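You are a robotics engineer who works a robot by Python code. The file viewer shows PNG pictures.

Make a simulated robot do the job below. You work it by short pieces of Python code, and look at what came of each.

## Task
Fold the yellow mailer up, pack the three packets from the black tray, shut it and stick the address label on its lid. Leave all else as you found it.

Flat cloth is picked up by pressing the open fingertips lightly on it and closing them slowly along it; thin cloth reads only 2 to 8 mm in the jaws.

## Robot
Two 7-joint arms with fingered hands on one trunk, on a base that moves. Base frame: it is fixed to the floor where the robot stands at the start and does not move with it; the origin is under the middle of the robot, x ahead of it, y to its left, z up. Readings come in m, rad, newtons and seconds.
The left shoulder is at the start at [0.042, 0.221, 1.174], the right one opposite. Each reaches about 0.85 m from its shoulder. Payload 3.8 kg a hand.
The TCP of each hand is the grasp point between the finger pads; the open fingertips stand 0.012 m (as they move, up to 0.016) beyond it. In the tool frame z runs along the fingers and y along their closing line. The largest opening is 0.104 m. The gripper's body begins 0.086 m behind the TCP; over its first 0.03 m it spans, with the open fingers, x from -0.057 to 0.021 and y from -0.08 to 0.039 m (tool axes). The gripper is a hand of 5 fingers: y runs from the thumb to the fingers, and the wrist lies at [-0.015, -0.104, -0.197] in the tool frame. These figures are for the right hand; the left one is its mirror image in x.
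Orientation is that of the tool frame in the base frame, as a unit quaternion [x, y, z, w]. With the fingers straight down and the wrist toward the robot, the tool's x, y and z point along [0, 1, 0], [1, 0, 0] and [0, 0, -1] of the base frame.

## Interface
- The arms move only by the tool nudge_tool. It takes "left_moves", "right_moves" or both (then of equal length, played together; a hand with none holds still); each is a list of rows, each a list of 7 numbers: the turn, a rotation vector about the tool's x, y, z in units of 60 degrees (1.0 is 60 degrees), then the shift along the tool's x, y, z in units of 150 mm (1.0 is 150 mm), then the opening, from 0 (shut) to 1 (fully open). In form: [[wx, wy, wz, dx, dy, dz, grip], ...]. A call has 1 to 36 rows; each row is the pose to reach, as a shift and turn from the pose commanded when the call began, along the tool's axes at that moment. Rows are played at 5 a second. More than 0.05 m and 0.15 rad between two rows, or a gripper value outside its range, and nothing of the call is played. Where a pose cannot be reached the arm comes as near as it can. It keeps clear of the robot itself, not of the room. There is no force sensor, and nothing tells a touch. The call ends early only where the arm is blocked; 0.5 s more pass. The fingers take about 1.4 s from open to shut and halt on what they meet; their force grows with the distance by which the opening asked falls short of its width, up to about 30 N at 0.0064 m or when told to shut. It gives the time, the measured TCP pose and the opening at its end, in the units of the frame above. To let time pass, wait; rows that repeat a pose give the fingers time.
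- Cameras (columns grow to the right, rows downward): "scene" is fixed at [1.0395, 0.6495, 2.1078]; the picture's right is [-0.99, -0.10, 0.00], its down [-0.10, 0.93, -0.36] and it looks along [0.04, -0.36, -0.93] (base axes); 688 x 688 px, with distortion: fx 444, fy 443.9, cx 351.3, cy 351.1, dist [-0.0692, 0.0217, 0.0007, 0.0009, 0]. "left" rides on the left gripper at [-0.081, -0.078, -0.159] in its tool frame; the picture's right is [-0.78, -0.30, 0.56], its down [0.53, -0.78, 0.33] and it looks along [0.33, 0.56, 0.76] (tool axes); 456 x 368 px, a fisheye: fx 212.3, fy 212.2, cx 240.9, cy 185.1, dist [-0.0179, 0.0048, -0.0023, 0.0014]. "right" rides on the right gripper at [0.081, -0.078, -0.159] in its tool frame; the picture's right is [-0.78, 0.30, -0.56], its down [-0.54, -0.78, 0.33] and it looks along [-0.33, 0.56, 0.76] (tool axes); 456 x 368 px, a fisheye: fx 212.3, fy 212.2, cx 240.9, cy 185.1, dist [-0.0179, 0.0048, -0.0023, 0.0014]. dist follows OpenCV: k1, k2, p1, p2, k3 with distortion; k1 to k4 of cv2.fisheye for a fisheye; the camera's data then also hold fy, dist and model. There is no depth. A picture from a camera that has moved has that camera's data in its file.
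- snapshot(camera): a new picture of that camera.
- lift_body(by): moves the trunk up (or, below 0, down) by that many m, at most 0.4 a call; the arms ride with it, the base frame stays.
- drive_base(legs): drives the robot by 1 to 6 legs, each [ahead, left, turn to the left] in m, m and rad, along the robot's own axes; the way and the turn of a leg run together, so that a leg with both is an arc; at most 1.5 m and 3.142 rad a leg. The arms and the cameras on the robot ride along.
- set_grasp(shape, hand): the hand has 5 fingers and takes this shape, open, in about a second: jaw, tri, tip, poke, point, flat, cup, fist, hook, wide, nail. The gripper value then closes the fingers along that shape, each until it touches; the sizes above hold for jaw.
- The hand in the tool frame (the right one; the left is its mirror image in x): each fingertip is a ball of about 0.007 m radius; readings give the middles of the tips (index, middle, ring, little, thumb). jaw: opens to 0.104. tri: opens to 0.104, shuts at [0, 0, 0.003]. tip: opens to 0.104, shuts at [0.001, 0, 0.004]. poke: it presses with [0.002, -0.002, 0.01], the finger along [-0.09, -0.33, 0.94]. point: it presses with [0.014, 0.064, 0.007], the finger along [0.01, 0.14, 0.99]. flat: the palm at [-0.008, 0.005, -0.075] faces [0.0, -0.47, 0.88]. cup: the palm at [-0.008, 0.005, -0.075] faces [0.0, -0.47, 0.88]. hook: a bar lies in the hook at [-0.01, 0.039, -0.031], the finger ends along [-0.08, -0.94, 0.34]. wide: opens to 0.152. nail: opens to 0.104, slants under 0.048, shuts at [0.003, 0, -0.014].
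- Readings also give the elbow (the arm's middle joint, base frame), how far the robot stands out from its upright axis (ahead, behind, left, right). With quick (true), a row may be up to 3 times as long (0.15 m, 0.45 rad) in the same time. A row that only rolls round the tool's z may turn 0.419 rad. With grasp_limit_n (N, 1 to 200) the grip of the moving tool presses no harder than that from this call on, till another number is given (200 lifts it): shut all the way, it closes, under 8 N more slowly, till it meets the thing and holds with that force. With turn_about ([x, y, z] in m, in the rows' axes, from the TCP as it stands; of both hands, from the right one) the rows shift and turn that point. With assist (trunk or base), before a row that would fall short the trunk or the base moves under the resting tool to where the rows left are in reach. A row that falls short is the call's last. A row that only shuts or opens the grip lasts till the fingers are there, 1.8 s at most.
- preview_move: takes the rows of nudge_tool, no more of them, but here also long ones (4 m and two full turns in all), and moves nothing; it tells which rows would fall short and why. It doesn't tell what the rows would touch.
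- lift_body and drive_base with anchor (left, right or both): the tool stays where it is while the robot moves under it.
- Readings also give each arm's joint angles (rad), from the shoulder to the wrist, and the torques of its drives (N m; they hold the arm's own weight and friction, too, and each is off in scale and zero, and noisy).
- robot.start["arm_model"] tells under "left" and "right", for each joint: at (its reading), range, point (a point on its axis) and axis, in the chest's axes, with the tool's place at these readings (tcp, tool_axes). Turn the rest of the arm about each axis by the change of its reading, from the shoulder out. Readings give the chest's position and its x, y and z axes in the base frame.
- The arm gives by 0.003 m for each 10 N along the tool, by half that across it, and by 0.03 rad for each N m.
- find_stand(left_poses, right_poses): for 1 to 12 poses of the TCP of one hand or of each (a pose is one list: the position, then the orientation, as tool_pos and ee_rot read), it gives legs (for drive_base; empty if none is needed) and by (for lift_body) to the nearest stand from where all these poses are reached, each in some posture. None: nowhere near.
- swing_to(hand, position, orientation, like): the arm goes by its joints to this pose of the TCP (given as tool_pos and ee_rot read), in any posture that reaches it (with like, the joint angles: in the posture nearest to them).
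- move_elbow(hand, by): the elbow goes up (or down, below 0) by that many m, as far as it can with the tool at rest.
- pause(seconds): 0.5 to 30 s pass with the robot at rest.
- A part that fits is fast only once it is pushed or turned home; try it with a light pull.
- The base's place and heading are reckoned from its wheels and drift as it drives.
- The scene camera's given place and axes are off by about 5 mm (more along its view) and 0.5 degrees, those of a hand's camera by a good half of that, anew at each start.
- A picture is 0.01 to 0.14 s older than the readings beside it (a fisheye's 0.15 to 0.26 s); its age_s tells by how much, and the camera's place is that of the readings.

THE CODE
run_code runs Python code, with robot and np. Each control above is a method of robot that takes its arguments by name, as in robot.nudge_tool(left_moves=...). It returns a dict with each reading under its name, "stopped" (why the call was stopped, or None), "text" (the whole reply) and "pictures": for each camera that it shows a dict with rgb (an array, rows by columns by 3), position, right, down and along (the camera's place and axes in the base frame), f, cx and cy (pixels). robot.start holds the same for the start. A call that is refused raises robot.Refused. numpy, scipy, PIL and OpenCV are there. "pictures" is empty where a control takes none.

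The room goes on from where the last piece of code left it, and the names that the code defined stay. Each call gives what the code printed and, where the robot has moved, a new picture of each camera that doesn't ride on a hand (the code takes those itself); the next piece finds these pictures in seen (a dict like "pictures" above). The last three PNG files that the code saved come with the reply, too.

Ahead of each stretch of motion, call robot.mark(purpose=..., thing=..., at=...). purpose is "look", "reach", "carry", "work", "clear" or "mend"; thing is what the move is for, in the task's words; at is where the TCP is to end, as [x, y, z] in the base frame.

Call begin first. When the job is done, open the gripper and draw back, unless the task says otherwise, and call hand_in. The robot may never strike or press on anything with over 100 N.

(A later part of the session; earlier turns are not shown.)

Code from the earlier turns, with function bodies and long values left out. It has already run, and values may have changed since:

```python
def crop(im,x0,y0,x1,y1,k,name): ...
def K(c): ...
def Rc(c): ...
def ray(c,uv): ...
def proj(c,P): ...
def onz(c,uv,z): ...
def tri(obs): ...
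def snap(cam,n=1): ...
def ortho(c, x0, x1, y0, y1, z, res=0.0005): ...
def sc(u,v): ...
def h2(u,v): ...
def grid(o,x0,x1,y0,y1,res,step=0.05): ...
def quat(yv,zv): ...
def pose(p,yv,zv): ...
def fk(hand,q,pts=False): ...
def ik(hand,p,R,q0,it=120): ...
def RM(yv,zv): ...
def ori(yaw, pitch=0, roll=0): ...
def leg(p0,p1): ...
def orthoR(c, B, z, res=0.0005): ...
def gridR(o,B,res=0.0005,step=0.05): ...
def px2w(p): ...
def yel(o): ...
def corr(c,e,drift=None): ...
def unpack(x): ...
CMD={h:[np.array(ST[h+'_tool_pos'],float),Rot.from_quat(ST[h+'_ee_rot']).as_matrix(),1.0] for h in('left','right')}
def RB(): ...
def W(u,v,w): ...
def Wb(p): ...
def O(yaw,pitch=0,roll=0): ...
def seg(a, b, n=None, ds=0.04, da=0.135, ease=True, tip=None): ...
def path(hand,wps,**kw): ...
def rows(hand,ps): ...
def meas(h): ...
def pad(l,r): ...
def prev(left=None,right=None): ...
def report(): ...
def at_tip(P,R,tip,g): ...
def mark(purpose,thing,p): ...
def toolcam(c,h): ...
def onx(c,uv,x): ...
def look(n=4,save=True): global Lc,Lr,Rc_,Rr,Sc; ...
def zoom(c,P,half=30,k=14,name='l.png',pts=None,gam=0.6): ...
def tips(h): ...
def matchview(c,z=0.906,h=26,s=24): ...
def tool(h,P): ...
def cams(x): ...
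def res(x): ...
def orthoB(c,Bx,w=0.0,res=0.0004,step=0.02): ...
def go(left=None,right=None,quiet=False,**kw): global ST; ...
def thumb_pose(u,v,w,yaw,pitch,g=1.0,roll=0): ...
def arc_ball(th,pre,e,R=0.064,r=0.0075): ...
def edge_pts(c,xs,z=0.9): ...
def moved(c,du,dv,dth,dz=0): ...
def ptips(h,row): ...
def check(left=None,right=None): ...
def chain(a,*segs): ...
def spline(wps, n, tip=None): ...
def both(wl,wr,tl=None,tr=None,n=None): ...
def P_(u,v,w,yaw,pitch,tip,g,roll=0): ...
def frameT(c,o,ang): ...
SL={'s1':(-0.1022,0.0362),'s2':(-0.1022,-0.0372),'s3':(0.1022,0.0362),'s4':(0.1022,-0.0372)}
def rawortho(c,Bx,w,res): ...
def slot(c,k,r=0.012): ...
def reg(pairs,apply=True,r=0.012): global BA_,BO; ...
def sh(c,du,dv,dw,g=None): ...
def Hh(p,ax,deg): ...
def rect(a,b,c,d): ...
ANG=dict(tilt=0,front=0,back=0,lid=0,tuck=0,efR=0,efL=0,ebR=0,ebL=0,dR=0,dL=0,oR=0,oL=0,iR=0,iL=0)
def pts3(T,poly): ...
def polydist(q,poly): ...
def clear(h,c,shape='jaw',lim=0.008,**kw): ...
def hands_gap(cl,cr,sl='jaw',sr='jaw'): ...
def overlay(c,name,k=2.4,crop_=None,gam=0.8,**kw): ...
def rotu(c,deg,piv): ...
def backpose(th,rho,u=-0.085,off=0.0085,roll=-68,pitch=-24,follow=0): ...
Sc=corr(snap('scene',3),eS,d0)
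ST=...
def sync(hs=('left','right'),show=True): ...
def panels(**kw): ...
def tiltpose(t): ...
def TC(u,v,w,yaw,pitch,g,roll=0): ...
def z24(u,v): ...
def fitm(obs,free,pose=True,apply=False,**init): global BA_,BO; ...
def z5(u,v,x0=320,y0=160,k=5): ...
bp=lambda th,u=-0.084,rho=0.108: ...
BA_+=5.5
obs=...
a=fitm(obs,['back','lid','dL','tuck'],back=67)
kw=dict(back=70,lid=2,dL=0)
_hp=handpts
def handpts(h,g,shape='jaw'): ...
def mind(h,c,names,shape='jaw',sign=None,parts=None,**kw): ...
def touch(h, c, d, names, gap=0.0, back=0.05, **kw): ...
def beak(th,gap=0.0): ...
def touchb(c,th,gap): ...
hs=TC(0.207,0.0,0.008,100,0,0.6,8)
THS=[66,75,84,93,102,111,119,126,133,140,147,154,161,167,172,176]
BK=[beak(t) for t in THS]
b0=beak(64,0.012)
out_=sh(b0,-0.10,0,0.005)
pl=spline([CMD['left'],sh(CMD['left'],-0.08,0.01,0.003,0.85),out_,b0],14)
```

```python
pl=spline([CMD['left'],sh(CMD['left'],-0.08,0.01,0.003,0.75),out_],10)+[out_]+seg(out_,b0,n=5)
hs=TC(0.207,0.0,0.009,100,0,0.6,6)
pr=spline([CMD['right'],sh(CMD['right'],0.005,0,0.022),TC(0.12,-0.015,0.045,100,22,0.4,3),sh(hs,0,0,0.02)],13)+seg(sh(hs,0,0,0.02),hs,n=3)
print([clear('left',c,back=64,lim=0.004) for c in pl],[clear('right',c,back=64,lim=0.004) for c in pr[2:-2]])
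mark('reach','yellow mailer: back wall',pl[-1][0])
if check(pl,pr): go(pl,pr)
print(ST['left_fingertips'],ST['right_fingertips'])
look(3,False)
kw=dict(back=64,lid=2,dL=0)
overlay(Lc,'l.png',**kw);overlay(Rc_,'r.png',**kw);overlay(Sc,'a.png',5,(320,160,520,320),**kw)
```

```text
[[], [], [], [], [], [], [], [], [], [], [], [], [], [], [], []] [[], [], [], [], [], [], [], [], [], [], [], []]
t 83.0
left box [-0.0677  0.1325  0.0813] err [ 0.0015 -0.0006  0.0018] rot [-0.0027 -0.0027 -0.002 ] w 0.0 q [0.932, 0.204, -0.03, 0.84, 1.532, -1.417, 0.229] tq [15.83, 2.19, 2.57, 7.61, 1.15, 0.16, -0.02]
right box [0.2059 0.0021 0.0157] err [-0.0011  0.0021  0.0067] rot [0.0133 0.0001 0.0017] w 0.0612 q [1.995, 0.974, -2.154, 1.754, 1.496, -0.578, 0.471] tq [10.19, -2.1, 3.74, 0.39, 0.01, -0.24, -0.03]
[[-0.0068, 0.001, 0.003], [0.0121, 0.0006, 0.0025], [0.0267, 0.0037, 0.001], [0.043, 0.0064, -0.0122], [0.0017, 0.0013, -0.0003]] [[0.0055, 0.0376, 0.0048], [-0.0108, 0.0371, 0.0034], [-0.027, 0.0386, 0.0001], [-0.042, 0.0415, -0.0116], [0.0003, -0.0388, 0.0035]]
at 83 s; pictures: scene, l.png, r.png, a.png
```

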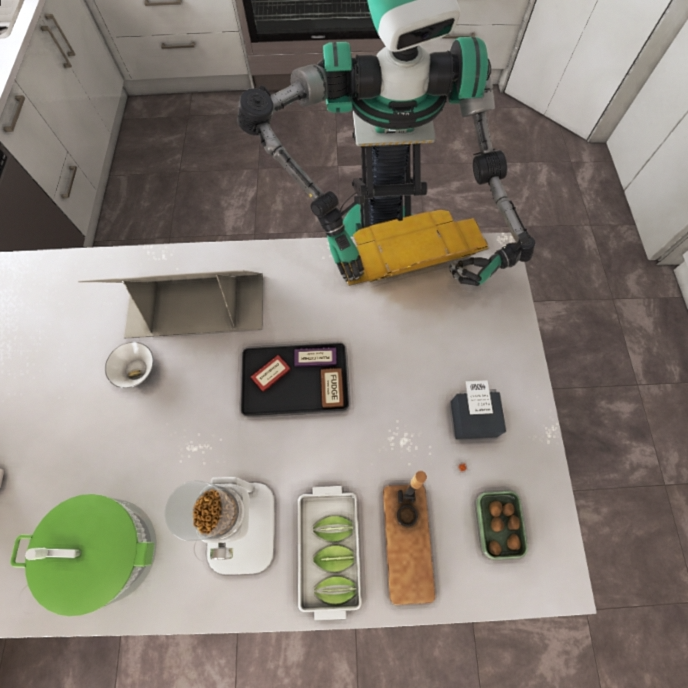

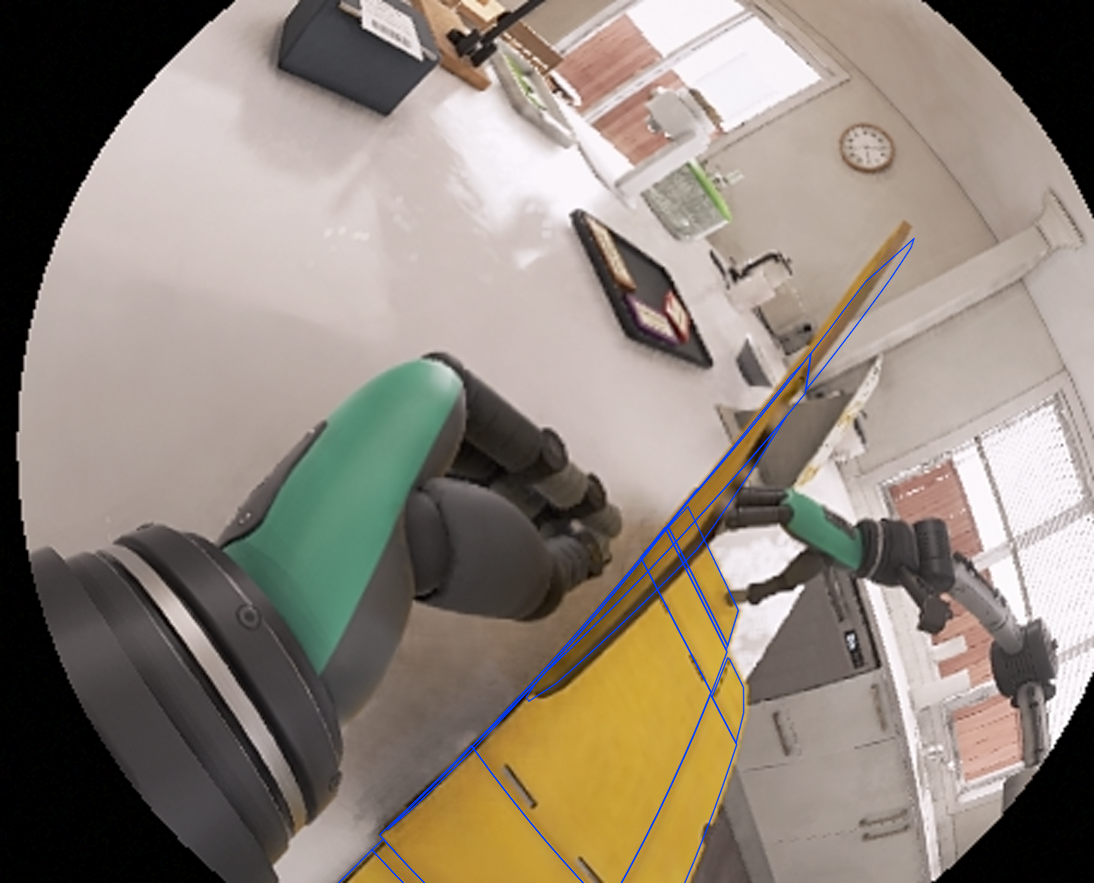

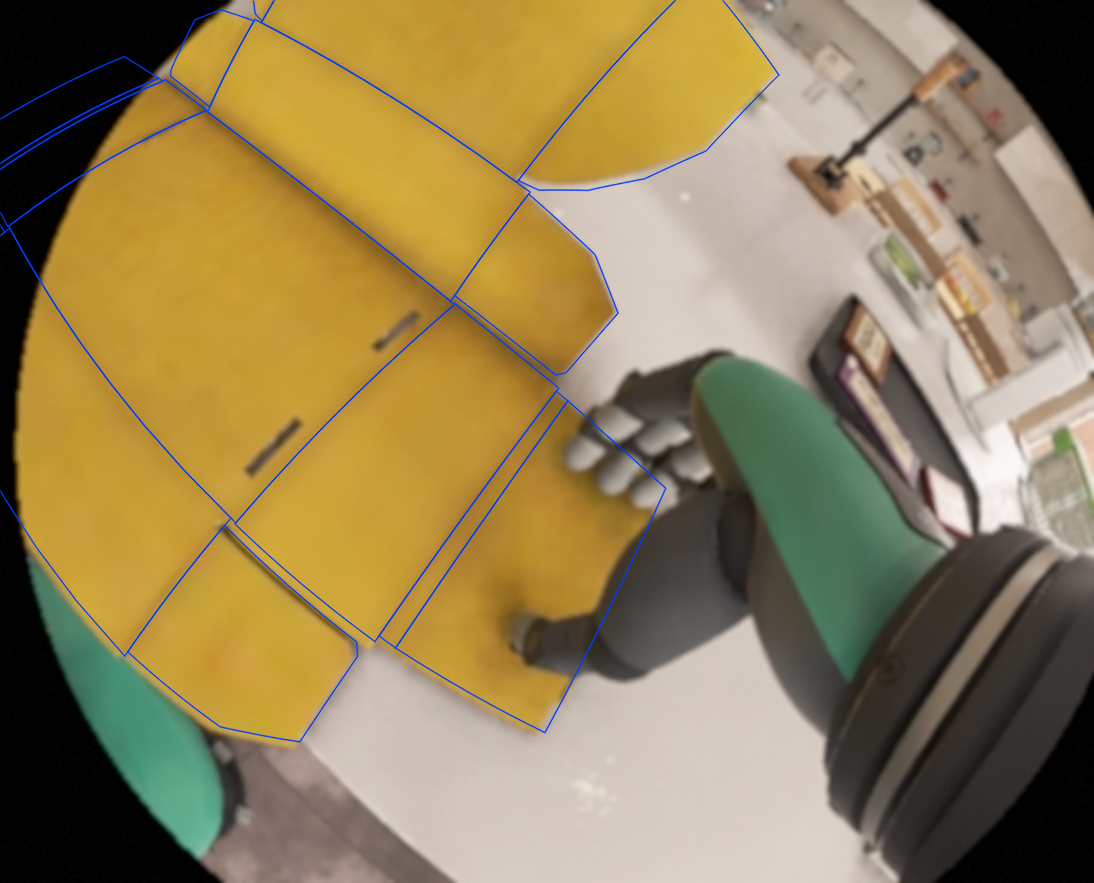

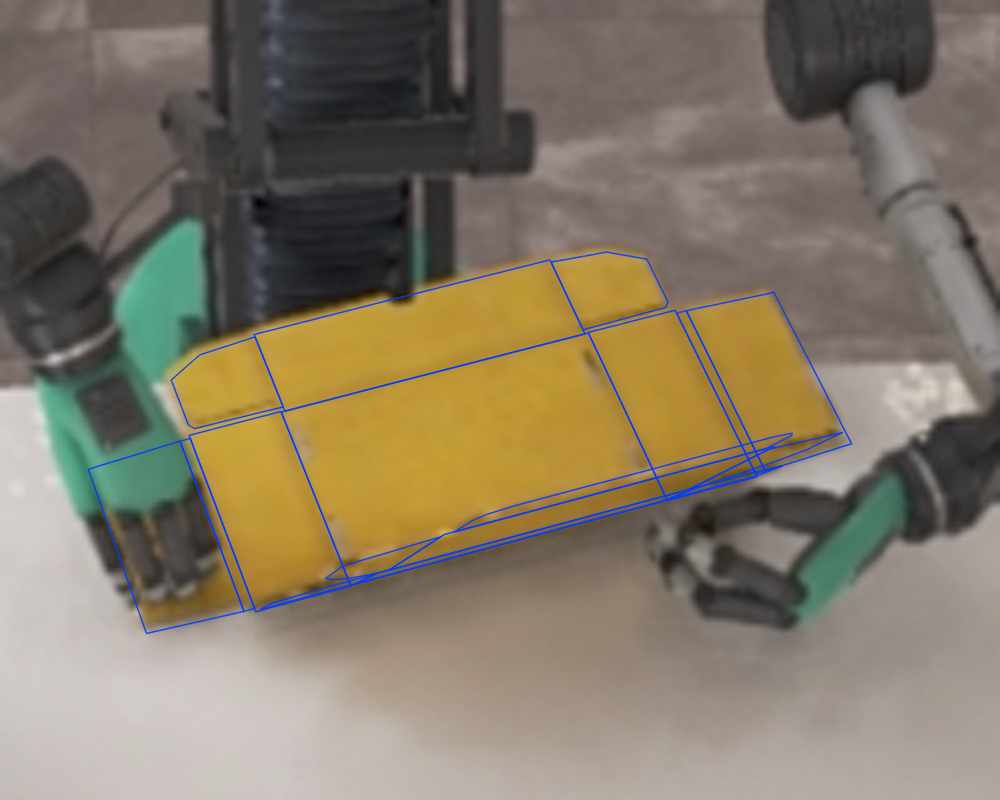

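```python
mark('work','yellow mailer: back wall',BK[-1][0])
pl=BK[:9]
if check(pl,None): go(pl,None)
look(2,False)
kw=dict(back=133,lid=1,dL=0)
overlay(Lc,'l.png',**kw);overlay(Sc,'a.png',5,(320,160,520,320),**kw)
```

```text
t 85.3
left box [-0.0465  0.0136  0.0768] err [-0.0009 -0.0016  0.0011] rot [ 0.0022 -0.0024  0.    ] w 0.0 q [0.644, 0.239, -0.117, 1.484, 1.487, -1.464, -0.234] tq [12.74, 2.15, 2.44, 5.68, 0.79, 0.2, -0.09]
right box [0.2065 0.0014 0.0155] err [-0.0005  0.0014  0.0065] rot [ 0.0174  0.0016 -0.0005] w 0.0627 q [1.997, 0.976, -2.155, 1.758, 1.487, -0.576, 0.478] tq [9.75, -2.66, 4.53, -0.61, -0.02, 0.15, -0.06]
at 86 s; pictures: scene, l.png, a.png
```

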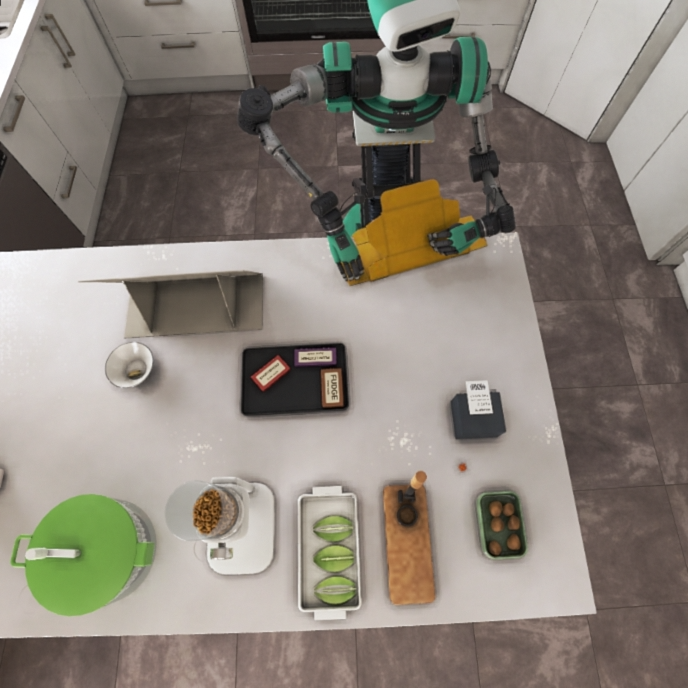

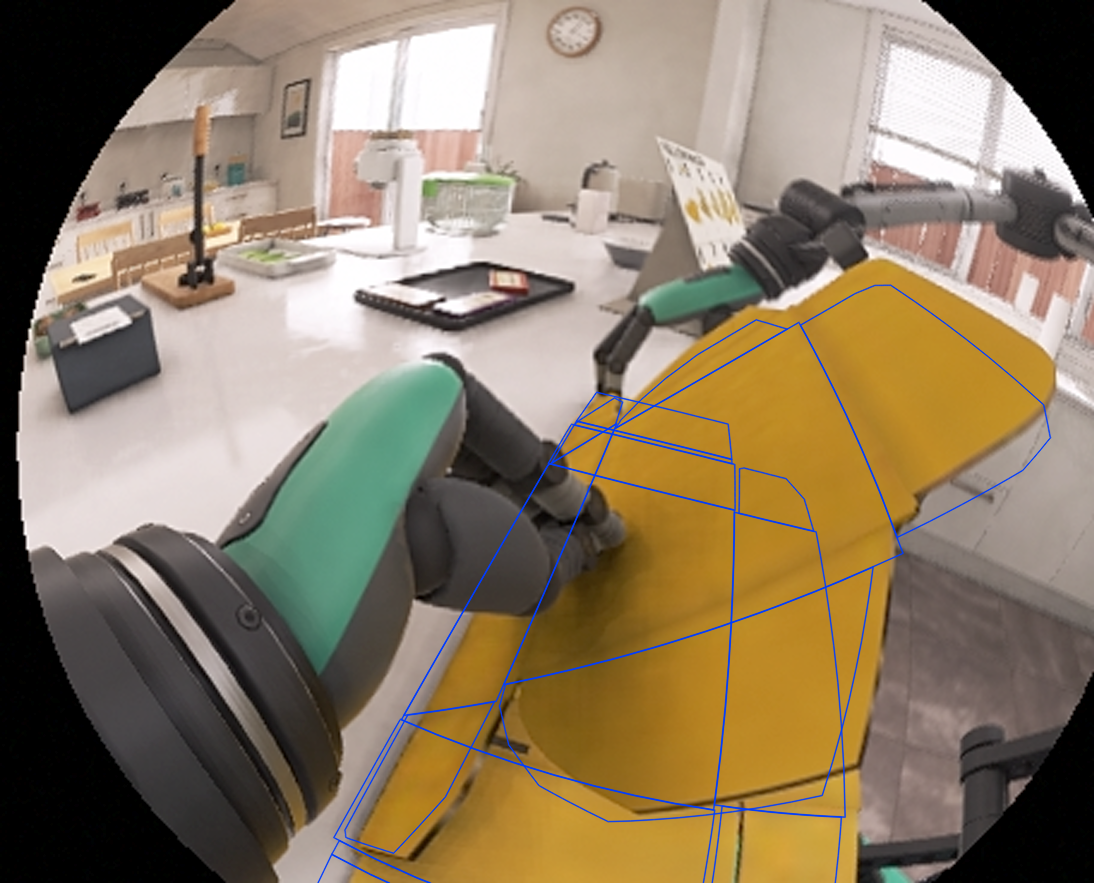

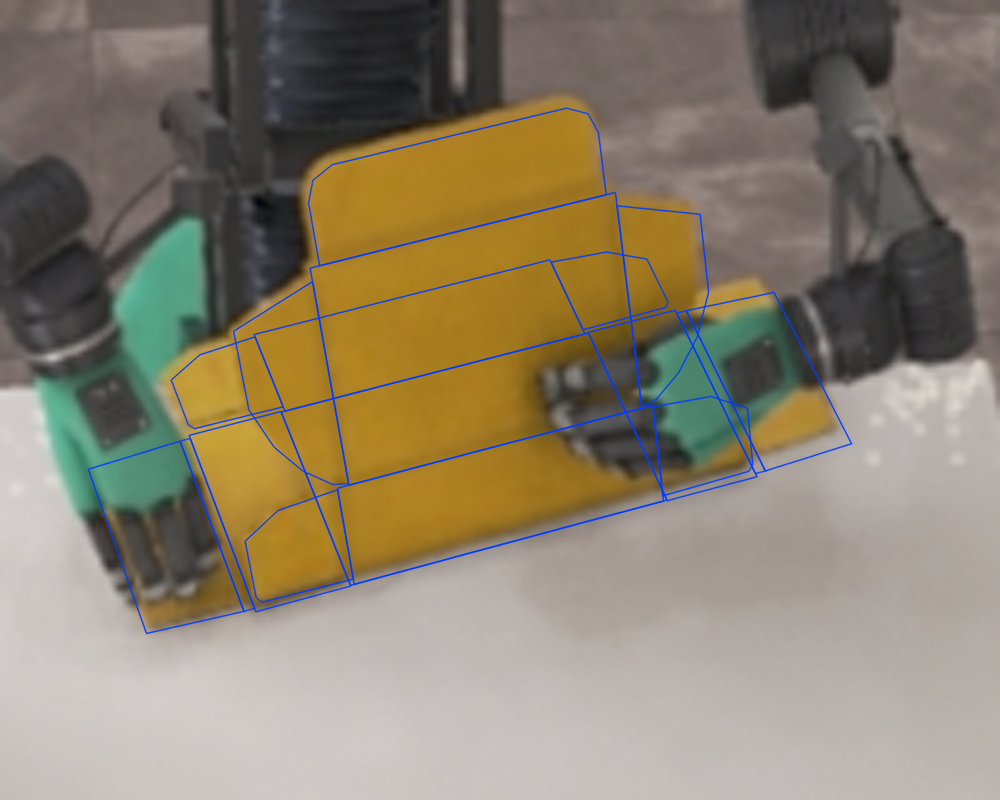

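```python
Lsign=Lc
pl=[sh(c,0,-0.003,0) for c in BK[9:]];pl+=[sh(pl[-1],0,0,-0.004),sh(pl[-1],0,0,-0.007)]
if check(pl,None): go(pl,None)
look(2,False)
kw=dict(back=178,lid=0,dL=0)
overlay(Lc,'l.png',**kw);overlay(Sc,'a.png',5,(320,160,520,320),**kw);overlay(Rc_,'r.png',**kw)
```

```text
STOPPED: stopped in row 9 (left hand): the arm was blocked; the commanded pose is now the measured one ['stopped in row 9 (left hand): the arm was blocked; the commanded pose is now the measured one']
t 88.5
left box [-0.0341 -0.0091  0.0501] err [-0.0034  0.0037  0.0385] rot [ 0.0413 -0.0302  0.0041] w 0.0 q [0.56, 0.333, -0.279, 1.822, 1.215, -1.353, -0.55] tq [7.61, 1.95, 1.23, 2.9, -0.39, -0.52, -0.17]
right box [0.2067 0.0039 0.0154] err [-0.0003  0.0039  0.0064] rot [0.0195 0.0014 0.0013] w 0.0628 q [1.997, 0.976, -2.152, 1.756, 1.491, -0.576, 0.475] tq [12.27, -1.71, 5.53, -1.34, -0.05, 0.03, -0.1]
at 89 s; pictures: scene, l.png, a.png, r.png
```

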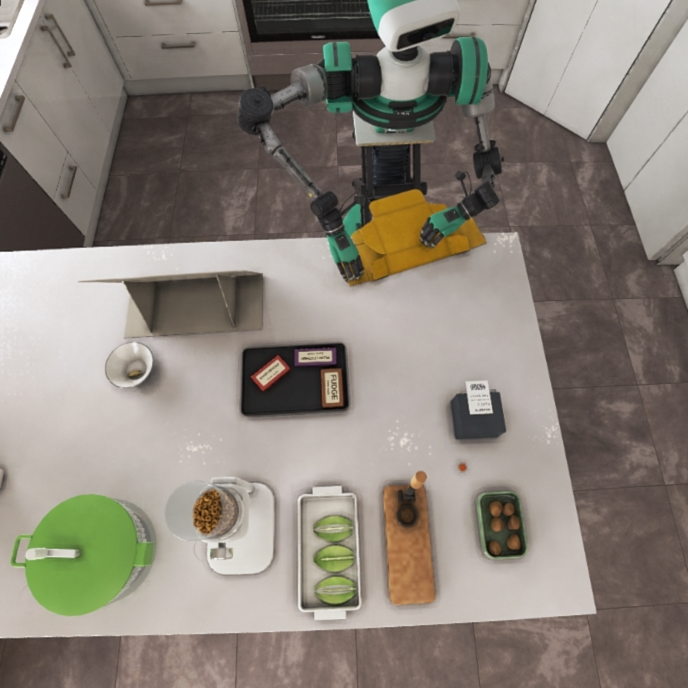

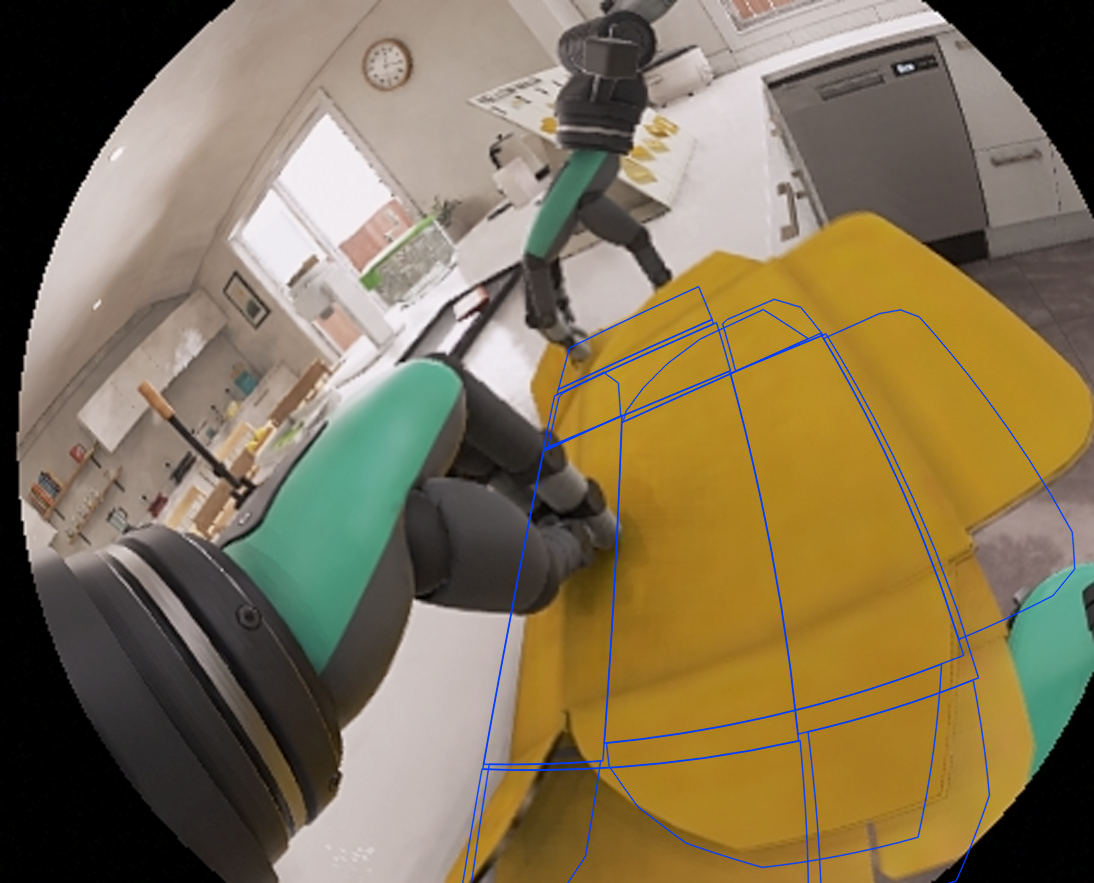

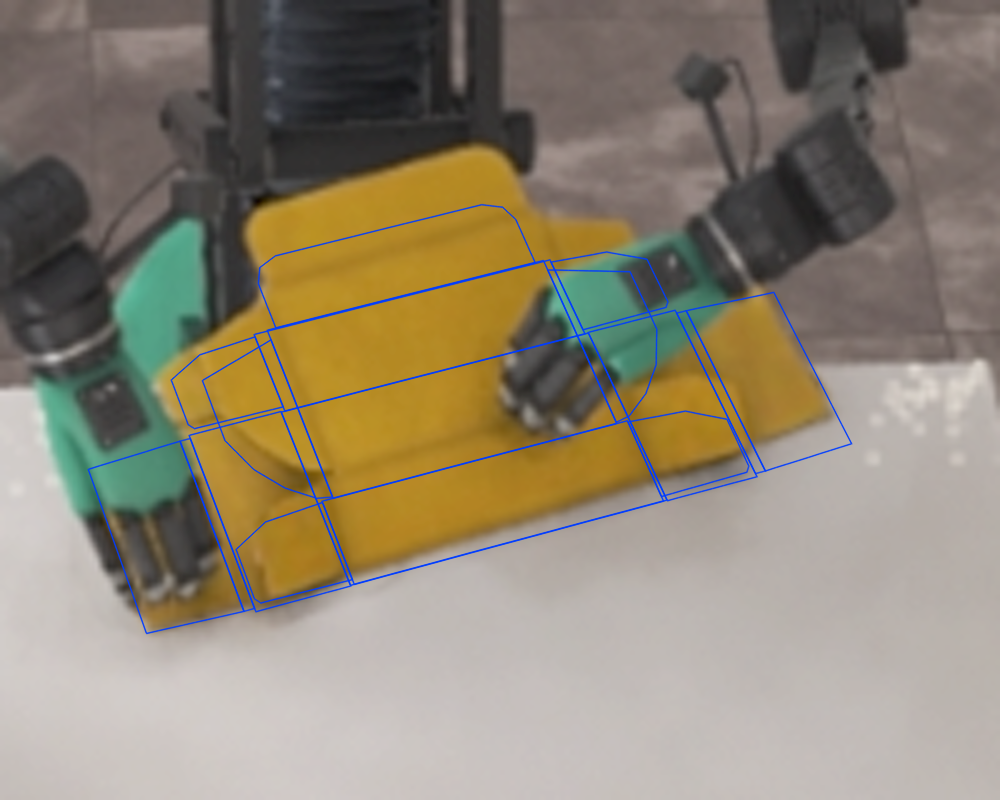

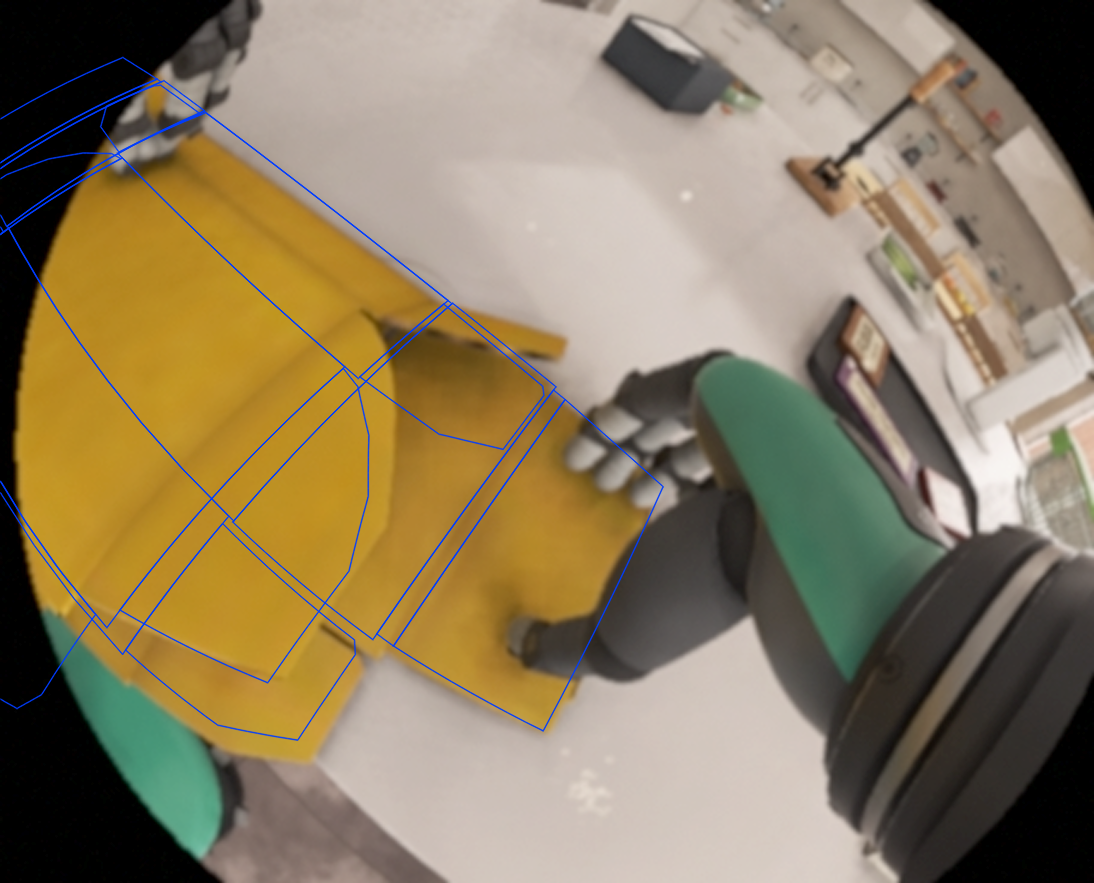

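```python
sync(('left',));report()
obs=[(Rc_,'lid',(.1,.131),z24(364,312)),(Rc_,'dR',(.151,.24),z24(286,676)),(Rc_,'ebR',(.169,.1135),z24(562,359)),(Rc_,'efR',(.169,-.1145),z24(312,761)),(Rc_,'iR',(.241,-.064),z24(545,735)),(Rc_,'oR',(.172,-.0695),z24(378,656)),
(Lc,'lid',(-.098,.132),z24(567,712)),(Lc,'dL',(-.151,.24),z24(941,797)),(Lc,'lid',(-.098,.265),z24(974,548)),(Lc,'dR',(.151,.24),z24(718,252)),
(Sc,'iL',(-.241,.063),z5(835,412)),(Sc,'lid',(.1,.131),z5(328,470)),(Sc,'dL',(-.151,.24),z5(628,221))]
a=fitm(obs,['back','lid'],back=140,lid=25)
zoom(Lsign,(290,90),30,16,'l.png',gam=1.3);zoom(Lc,(245,50),50,10,'r.png',gam=1.3)
```

```text
sync left dp [-0.0041  0.0034  0.0328] drot [-0.0328  0.03    0.0095] rms 0.0003 tips [[-0.0051, -0.001, 0.0031], [0.011, 0.003, 0.0028], [0.0278, 0.004, 0.0009], [0.0432, 0.006, -0.0129], [0.003, 0.0018, -0.0]]
left box [-0.0341 -0.0091  0.0501] err [-0.0009 -0.001   0.0058] rot [ 0.0047 -0.004  -0.0027] w 0.0 q [0.56, 0.333, -0.279, 1.822, 1.215, -1.353, -0.55] tq [7.61, 1.95, 1.23, 2.9, -0.39, -0.52, -0.17]
right box [0.2067 0.0039 0.0154] err [-0.0003  0.0039  0.0064] rot [0.0195 0.0014 0.0013] w 0.0628 q [1.997, 0.976, -2.152, 1.756, 1.491, -0.576, 0.475] tq [12.27, -1.71, 5.53, -1.34, -0.05, 0.03, -0.1]
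du,dv mm, turn [  2.1 -11.1   2.6] {'back': np.float64(144.6), 'lid': np.float64(25.2)} res [ 3.2  1.6 26.   0.8  3.2  1.7  0.5  1.7  0.5  1.8  1.   1.6  1.1]
l.png origin 260 60 k 16
r.png origin 195 0 k 10
at 89 s; pictures: scene, l.png, r.png
```

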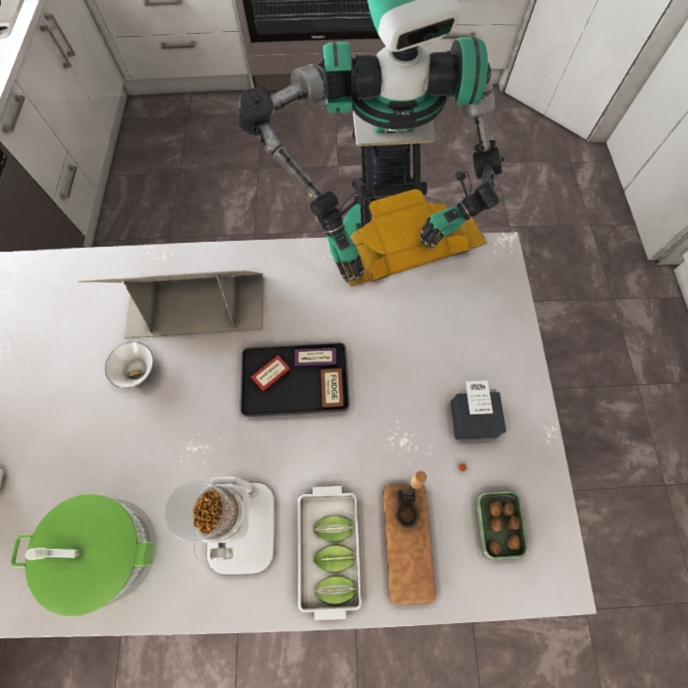

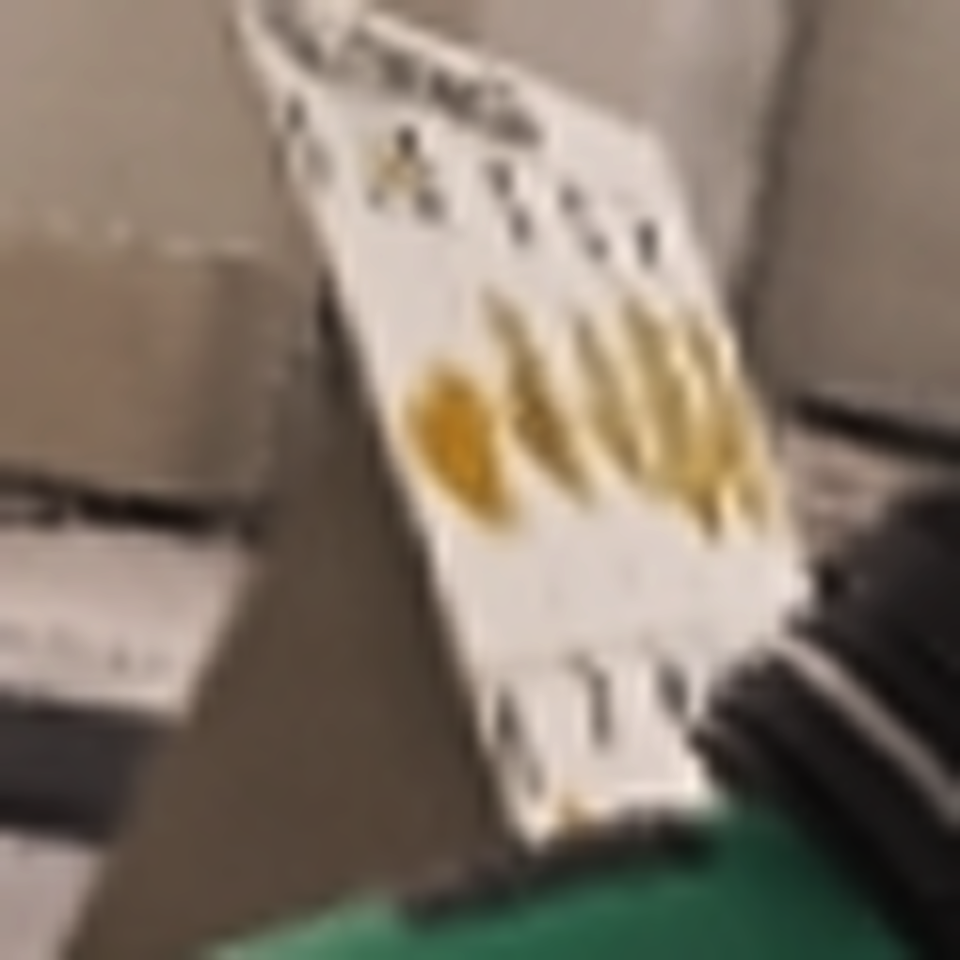

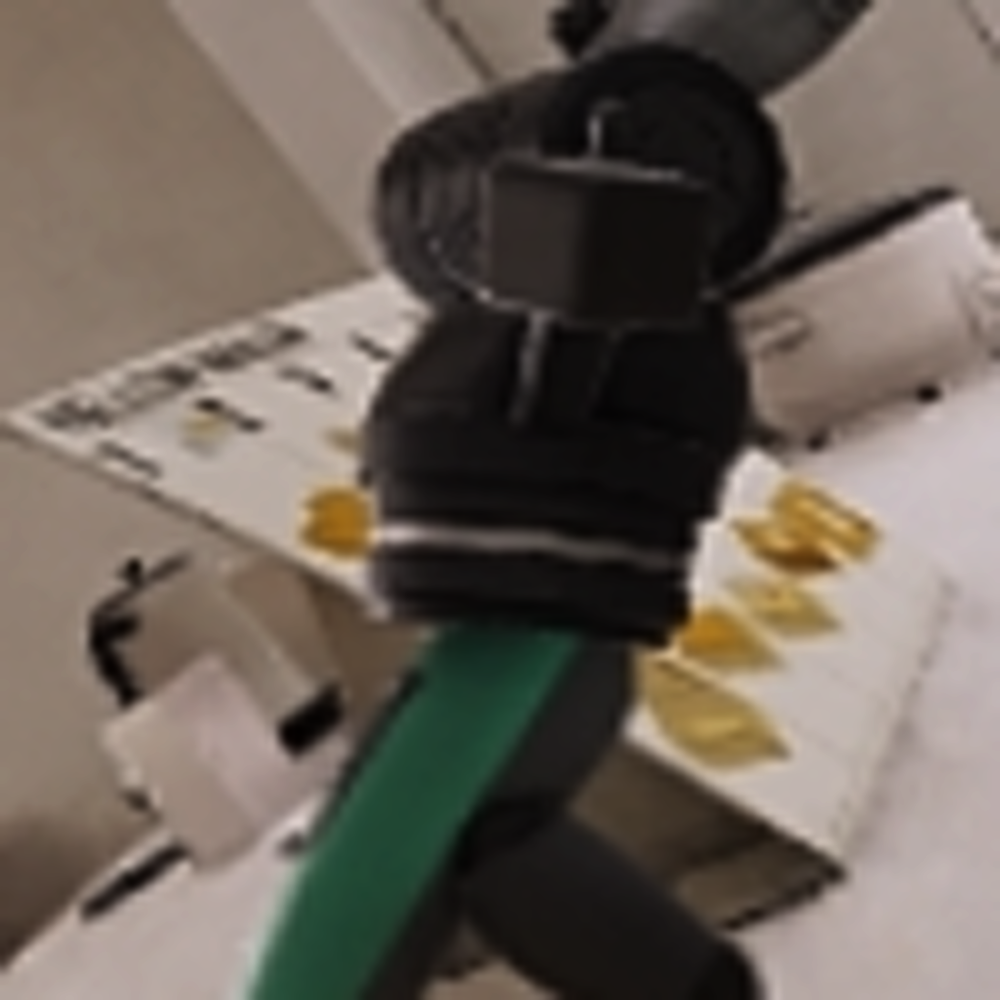

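```python
BO=W(0.0021,-0.0111,0);BA_+=2.6;TEDGE=-0.05
BK2=[beak(t) for t in(147,140,132,124,116,108,100,92,84,76,69)]
pl=spline([CMD['left']]+BK2[1:],None)
print(len(pl),Wb(CMD['left'][0]),Wb(pl[0][0]))
mark('clear','yellow mailer: back wall',pl[-1][0])
if check(pl,None): go(pl,None)
look(3,False)
kw=dict(back=70,lid=12,dL=0)
overlay(Lc,'l.png',**kw);overlay(Sc,'a.png',5,(320,160,520,320),**kw);overlay(Rc_,'r.png',**kw)
```

```text
13 [-0.0351  0.0045  0.0443] [-0.0352  0.0046  0.0454]
t 92.1
left box [-0.0686  0.1134  0.09  ] err [-0.0004 -0.0014  0.0009] rot [-0.0011 -0.003  -0.0006] w 0.0 q [0.73, 0.22, -0.005, 1.192, 1.518, -1.367, 0.36] tq [14.04, 3.09, 2.28, 7.11, 1.03, 0.45, -0.06]
right box [0.2041 0.0046 0.0159] err [-0.0011  0.0028  0.0069] rot [ 0.0194  0.0005 -0.0006] w 0.0619 q [1.995, 0.976, -2.152, 1.754, 1.489, -0.576, 0.476] tq [12.15, -2.05, 5.7, -1.24, -0.22, 0.23, -0.07]
at 92 s; pictures: scene, l.png, a.png, r.png
```

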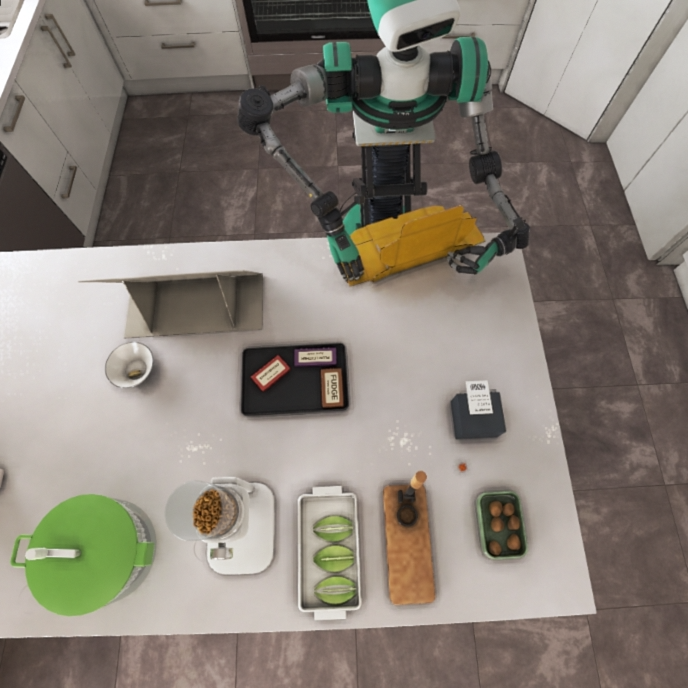

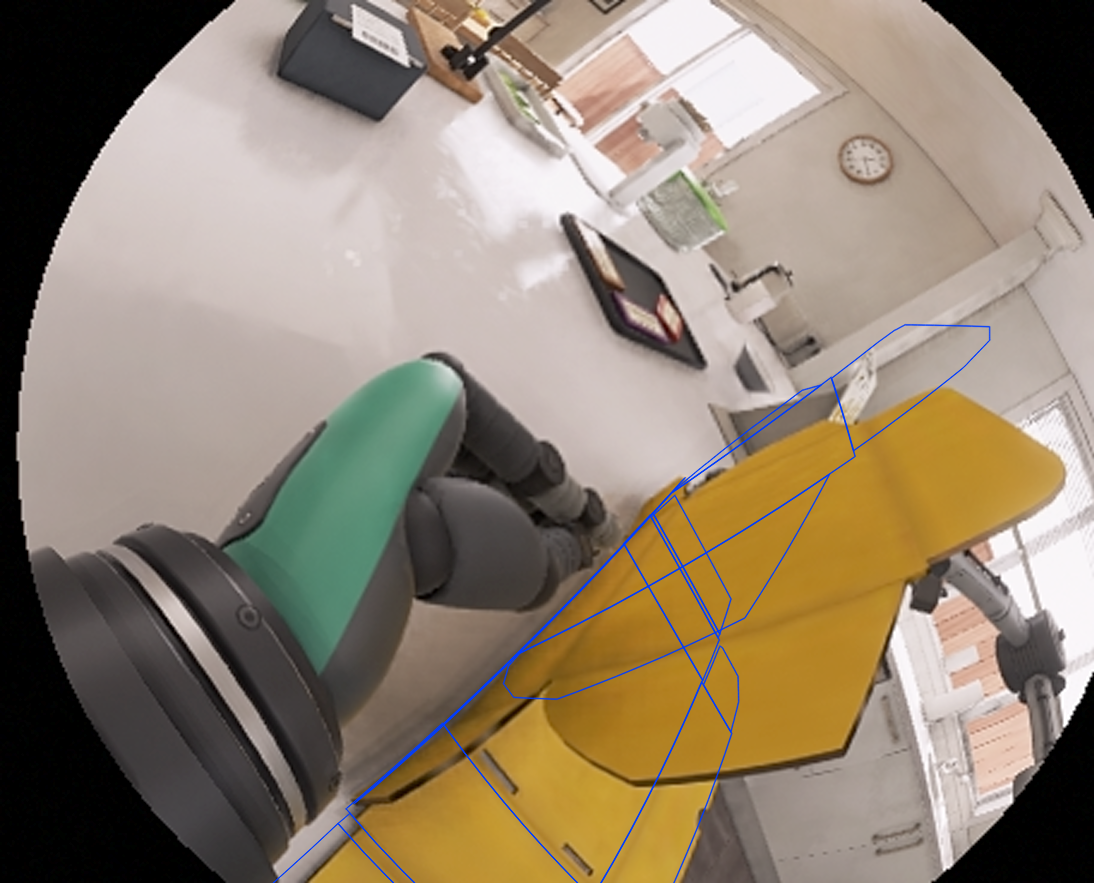

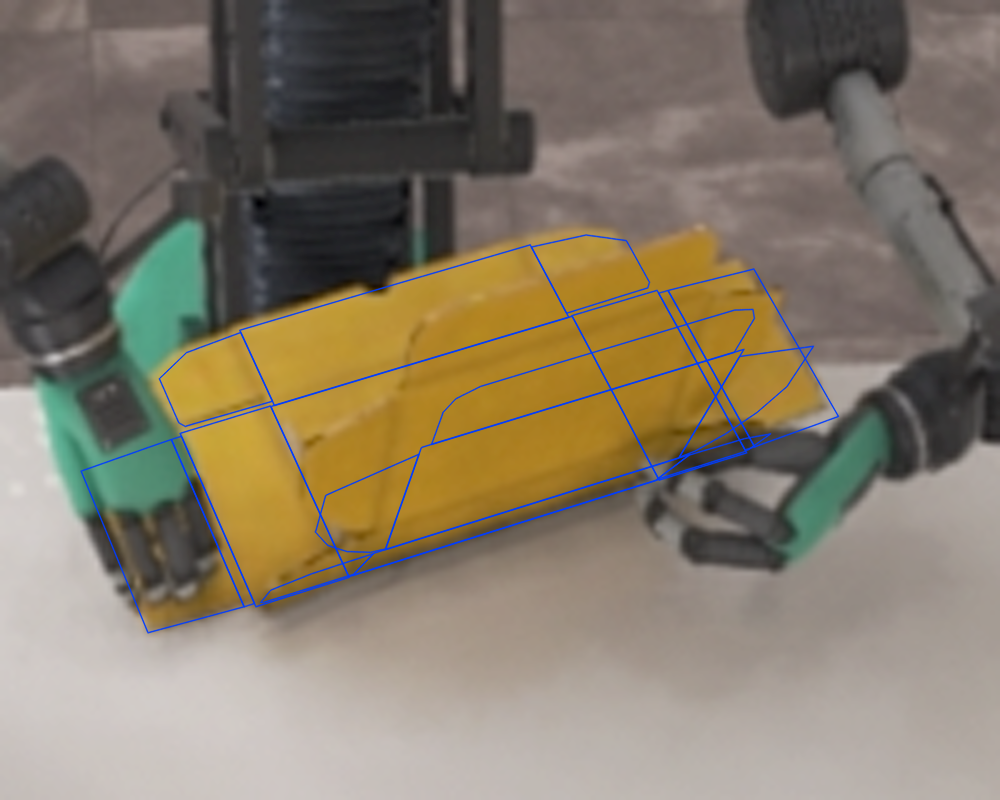

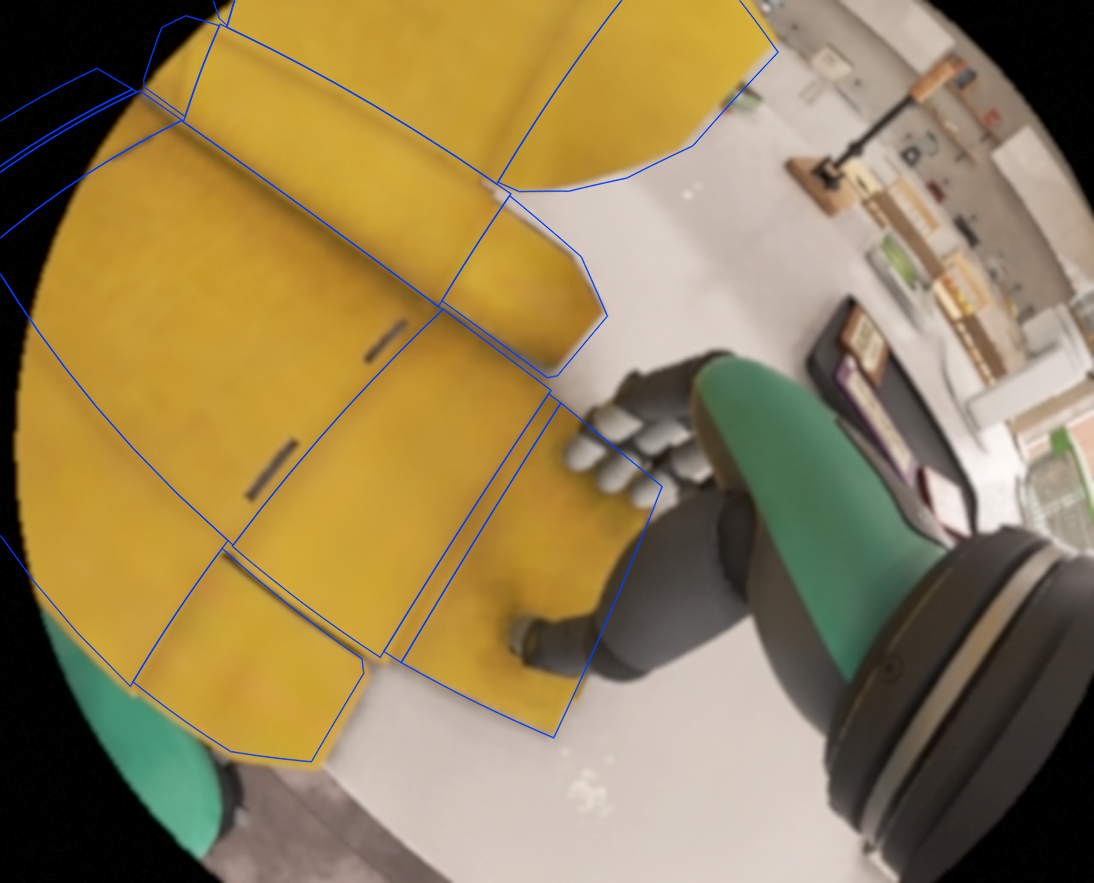

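```python
obs=[(Rc_,'lid',(.1,.131),z24(485,182)),(Rc_,'dR',(.151,.24),z24(776,40)),(Rc_,'ebR',(.169,.1135),z24(601,315)),(Rc_,'efR',(.169,-.1145),z24(319,768)),(Rc_,'base',SL['s3'],z24(385,341)),(Rc_,'base',SL['s4'],z24(272,470)),
(Lc,'lid',(-.098,.132),z24(549,684)),(Lc,'dL',(-.151,.24),z24(847,753)),(Lc,'dL',(-.151,.192),z24(638,783)),(Lc,'lid',(-.098,.265),z24(929,571)),(Lc,'base',SL['s1'],z24(500,772)),(Lc,'base',SL['s2'],z24(577,859)),(Lc,'ebL',(-.169,.1135),z24(388,801)),
(Sc,'iL',(-.241,.063),z5(832,411)),(Sc,'dR',(.151,.24),z5(303,447))]
a=fitm(obs,['back','lid','dL','dR'],apply=True,back=80,lid=15);print(BO,BA_)
ANG.update(back=a['back'],lid=a['lid'])
```

```text
du,dv mm, turn [ 0.6 -2.2  0.8] {'back': np.float64(80.8), 'lid': np.float64(10.5), 'dL': np.float64(3.4), 'dR': np.float64(4.2)} res [3.5 2.2 3.1 1.6 2.1 1.5 1.4 5.5 3.4 4.1 3.1 2.5 8.5 0.6 0.8]
[ 0.9328 -0.2023  0.9   ] 25.719762991606927
at 92 s; pictures: none, as the robot has not moved
```

```python
EDGE_P=np.array([0.926,-0.259]);EDGE_N=np.array([-np.sin(np.radians(7.1)),np.cos(np.radians(7.1))])
def clear(h,c,shape='jaw',lim=0.008,skip=(),**kw):
    nm,P,r=handpts(h,c[2],shape);Pw=c[0]+P@c[1].T;Q=Wb(Pw);out=[]
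    for k,(T,poly) in panels(**kw).items():
        if k in skip: continue
        q=(Q-T[:3,3])@T[:3,:3];d=polydist(q,poly)-r-0.0008
        for n in np.unique(nm):
            i=np.where(nm==n)[0];j=i[np.argmin(d[i])]
            if d[j]<lim: out.append('%s-%s%s %.0f'%(n,k,'(in)' if q[j,2]>0.0008 else '(out)',d[j]*1000))
    e=(Pw[:,:2]-EDGE_P)@EDGE_N
    d=np.where(e>0,Q[:,2],np.hypot(np.maximum(Q[:,2],0),e))-r
    if d.min()<lim and 'table' not in skip: out.append('%s-table %.0f'%(nm[d.argmin()],d.min()*1000))
    return out
def touch(h,c,d,names,gap=0.0,back=0.05,parts=None,ang={}):
    d=RB()@np.array(d,float);d/=np.linalg.norm(d);p=c[0]-d*back
    for i in range(300):
        m=mind(h,[p,c[1],c[2]],names,parts=parts,**ang)-gap
        if m<2e-4: break
        p=p+d*max(m*0.9,1e-4)
    return [p,c[1],c[2]]
def fbeak(th,gap=0.0,u=-0.045):
    t=np.radians(th);rho=np.interp(th,[0,30,60,100,145],[0.040,0.044,0.047,0.048,0.048])
    pit=np.interp(th,[0,30,60,90,120,145],[80,74,62,50,36,24]);yaw=np.interp(th,[0,60,145],[50,52,56])
    c=[W(u,-0.069-rho*np.cos(t),rho*np.sin(t)),O(yaw,pit),0.0]
    return touch('left',c,(0,np.sin(t),np.cos(t)),['front'],gap,ang=dict(front=th))
hb=TC(0.018,0.004,0.0075,166,4,0.0,4)
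print('hold',clear('right',hb,skip=('base','table'),lim=0.015),clear('right',hb,skip=('base','table'),lim=0.015,front=145))
THF=[0,10,22,35,48,61,74,87,100,112,123,133,141,146]
FB=[fbeak(t) for t in THF]
for t,c in zip(THF,FB): print(t,np.round(Wb(c[0]),3),clear('left',c,front=t),hands_gap(c,hb))
f0=fbeak(0,0.008);f00=sh(f0,-0.025,-0.04,0.0)
wl=[sh(CMD['left'],-0.13,0.0,0.015),TC(-0.215,-0.06,0.085,60,10,0,-40),TC(-0.13,-0.18,0.03,52,55,0,-12),f00,f0]
pl=spline([CMD['left']]+wl,None);print(len(pl),[clear('left',c) for c in pl])
print(check(pl,None));
```

```text
hold ['little-back(in) 12', 'little-lid(in) 7', 'palm-lid(in) 7'] ['index-front(in) 8', 'thumb-front(in) 7', 'little-back(in) 12', 'little-lid(in) 7', 'palm-lid(in) 7']
0 [-0.045 -0.109 -0.05 ] ['middle-front(out) -1', 'ring-front(out) 0', 'little-efL(out) 7', 'ring-efL(out) 1'] middle-index 113
10 [-0.045 -0.118 -0.038] ['middle-front(out) 0', 'ring-front(out) 1', 'little-efL(out) 7', 'ring-efL(out) 3'] middle-index 116
22 [-0.045 -0.124 -0.022] ['little-front(out) 7', 'middle-front(out) 0', 'ring-front(out) 1', 'little-efL(out) 6', 'ring-efL(out) 7'] middle-index 117
35 [-0.045 -0.127 -0.006] ['little-front(out) 5', 'middle-front(out) 4', 'ring-front(out) 0', 'little-efL(out) 6'] middle-index 118
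48 [-0.045 -0.125  0.012] ['little-front(out) 4', 'middle-front(out) 4', 'ring-front(out) 0', 'little-efL(out) 5'] middle-index 114
61 [-0.045 -0.118  0.026] ['little-front(out) 2', 'middle-front(out) 5', 'ring-front(out) 0', 'little-efL(out) 7'] middle-index 107
74 [-0.045 -0.109  0.038] ['little-front(out) 2', 'middle-front(out) 6', 'ring-front(out) 0'] middle-index 98
87 [-0.045 -0.098  0.046] ['little-front(out) 3', 'middle-front(out) 7', 'ring-front(out) 0'] middle-index 87
100 [-0.045 -0.086  0.052] ['little-front(out) 5', 'middle-front(out) 8', 'ring-front(out) 0'] middle-index 75
112 [-0.045 -0.074  0.054] ['little-front(out) 8', 'middle-front(out) 6', 'ring-front(out) 0'] middle-index 63
123 [-0.045 -0.062  0.053] ['middle-front(out) 5', 'ring-front(out) 0'] middle-index 50
133 [-0.045 -0.052  0.049] ['middle-front(out) 4', 'ring-front(out) 0'] middle-index 39
141 [-0.045 -0.044  0.045] ['middle-front(out) 2', 'ring-front(out) 0', 'thumb-front(out) 8'] middle-index 31
146 [-0.045 -0.039  0.042] ['index-front(out) 8', 'middle-front(out) 2', 'ring-front(out) 0', 'thumb-front(out) 6'] middle-index 28
22 [[], [], [], [], [], [], [], [], [], [], [], [], [], [], [], [], [], [], [], [], ['middle-front(out) 4', 'ring-front(out) 6', 'ring-efL(out) 7'], ['middle-front(out) -1', 'ring-front(out) 0', 'little-efL(out) 7', 'ring-efL(out) 1']]
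PREVIEW: ['left hand would fall short: row 11, 12, 13, 14, 15, 16, 17, 18, 19, 20, 21, 22 (row 11: joint 4 at its end (1 is at the shoulder); short by 0.01 m and 0.052 rad; another posture of the arm reaches the last pose; with assist the robot looks for a place from which the rows are in reach)']
False
at 94 s; pictures: scene
```

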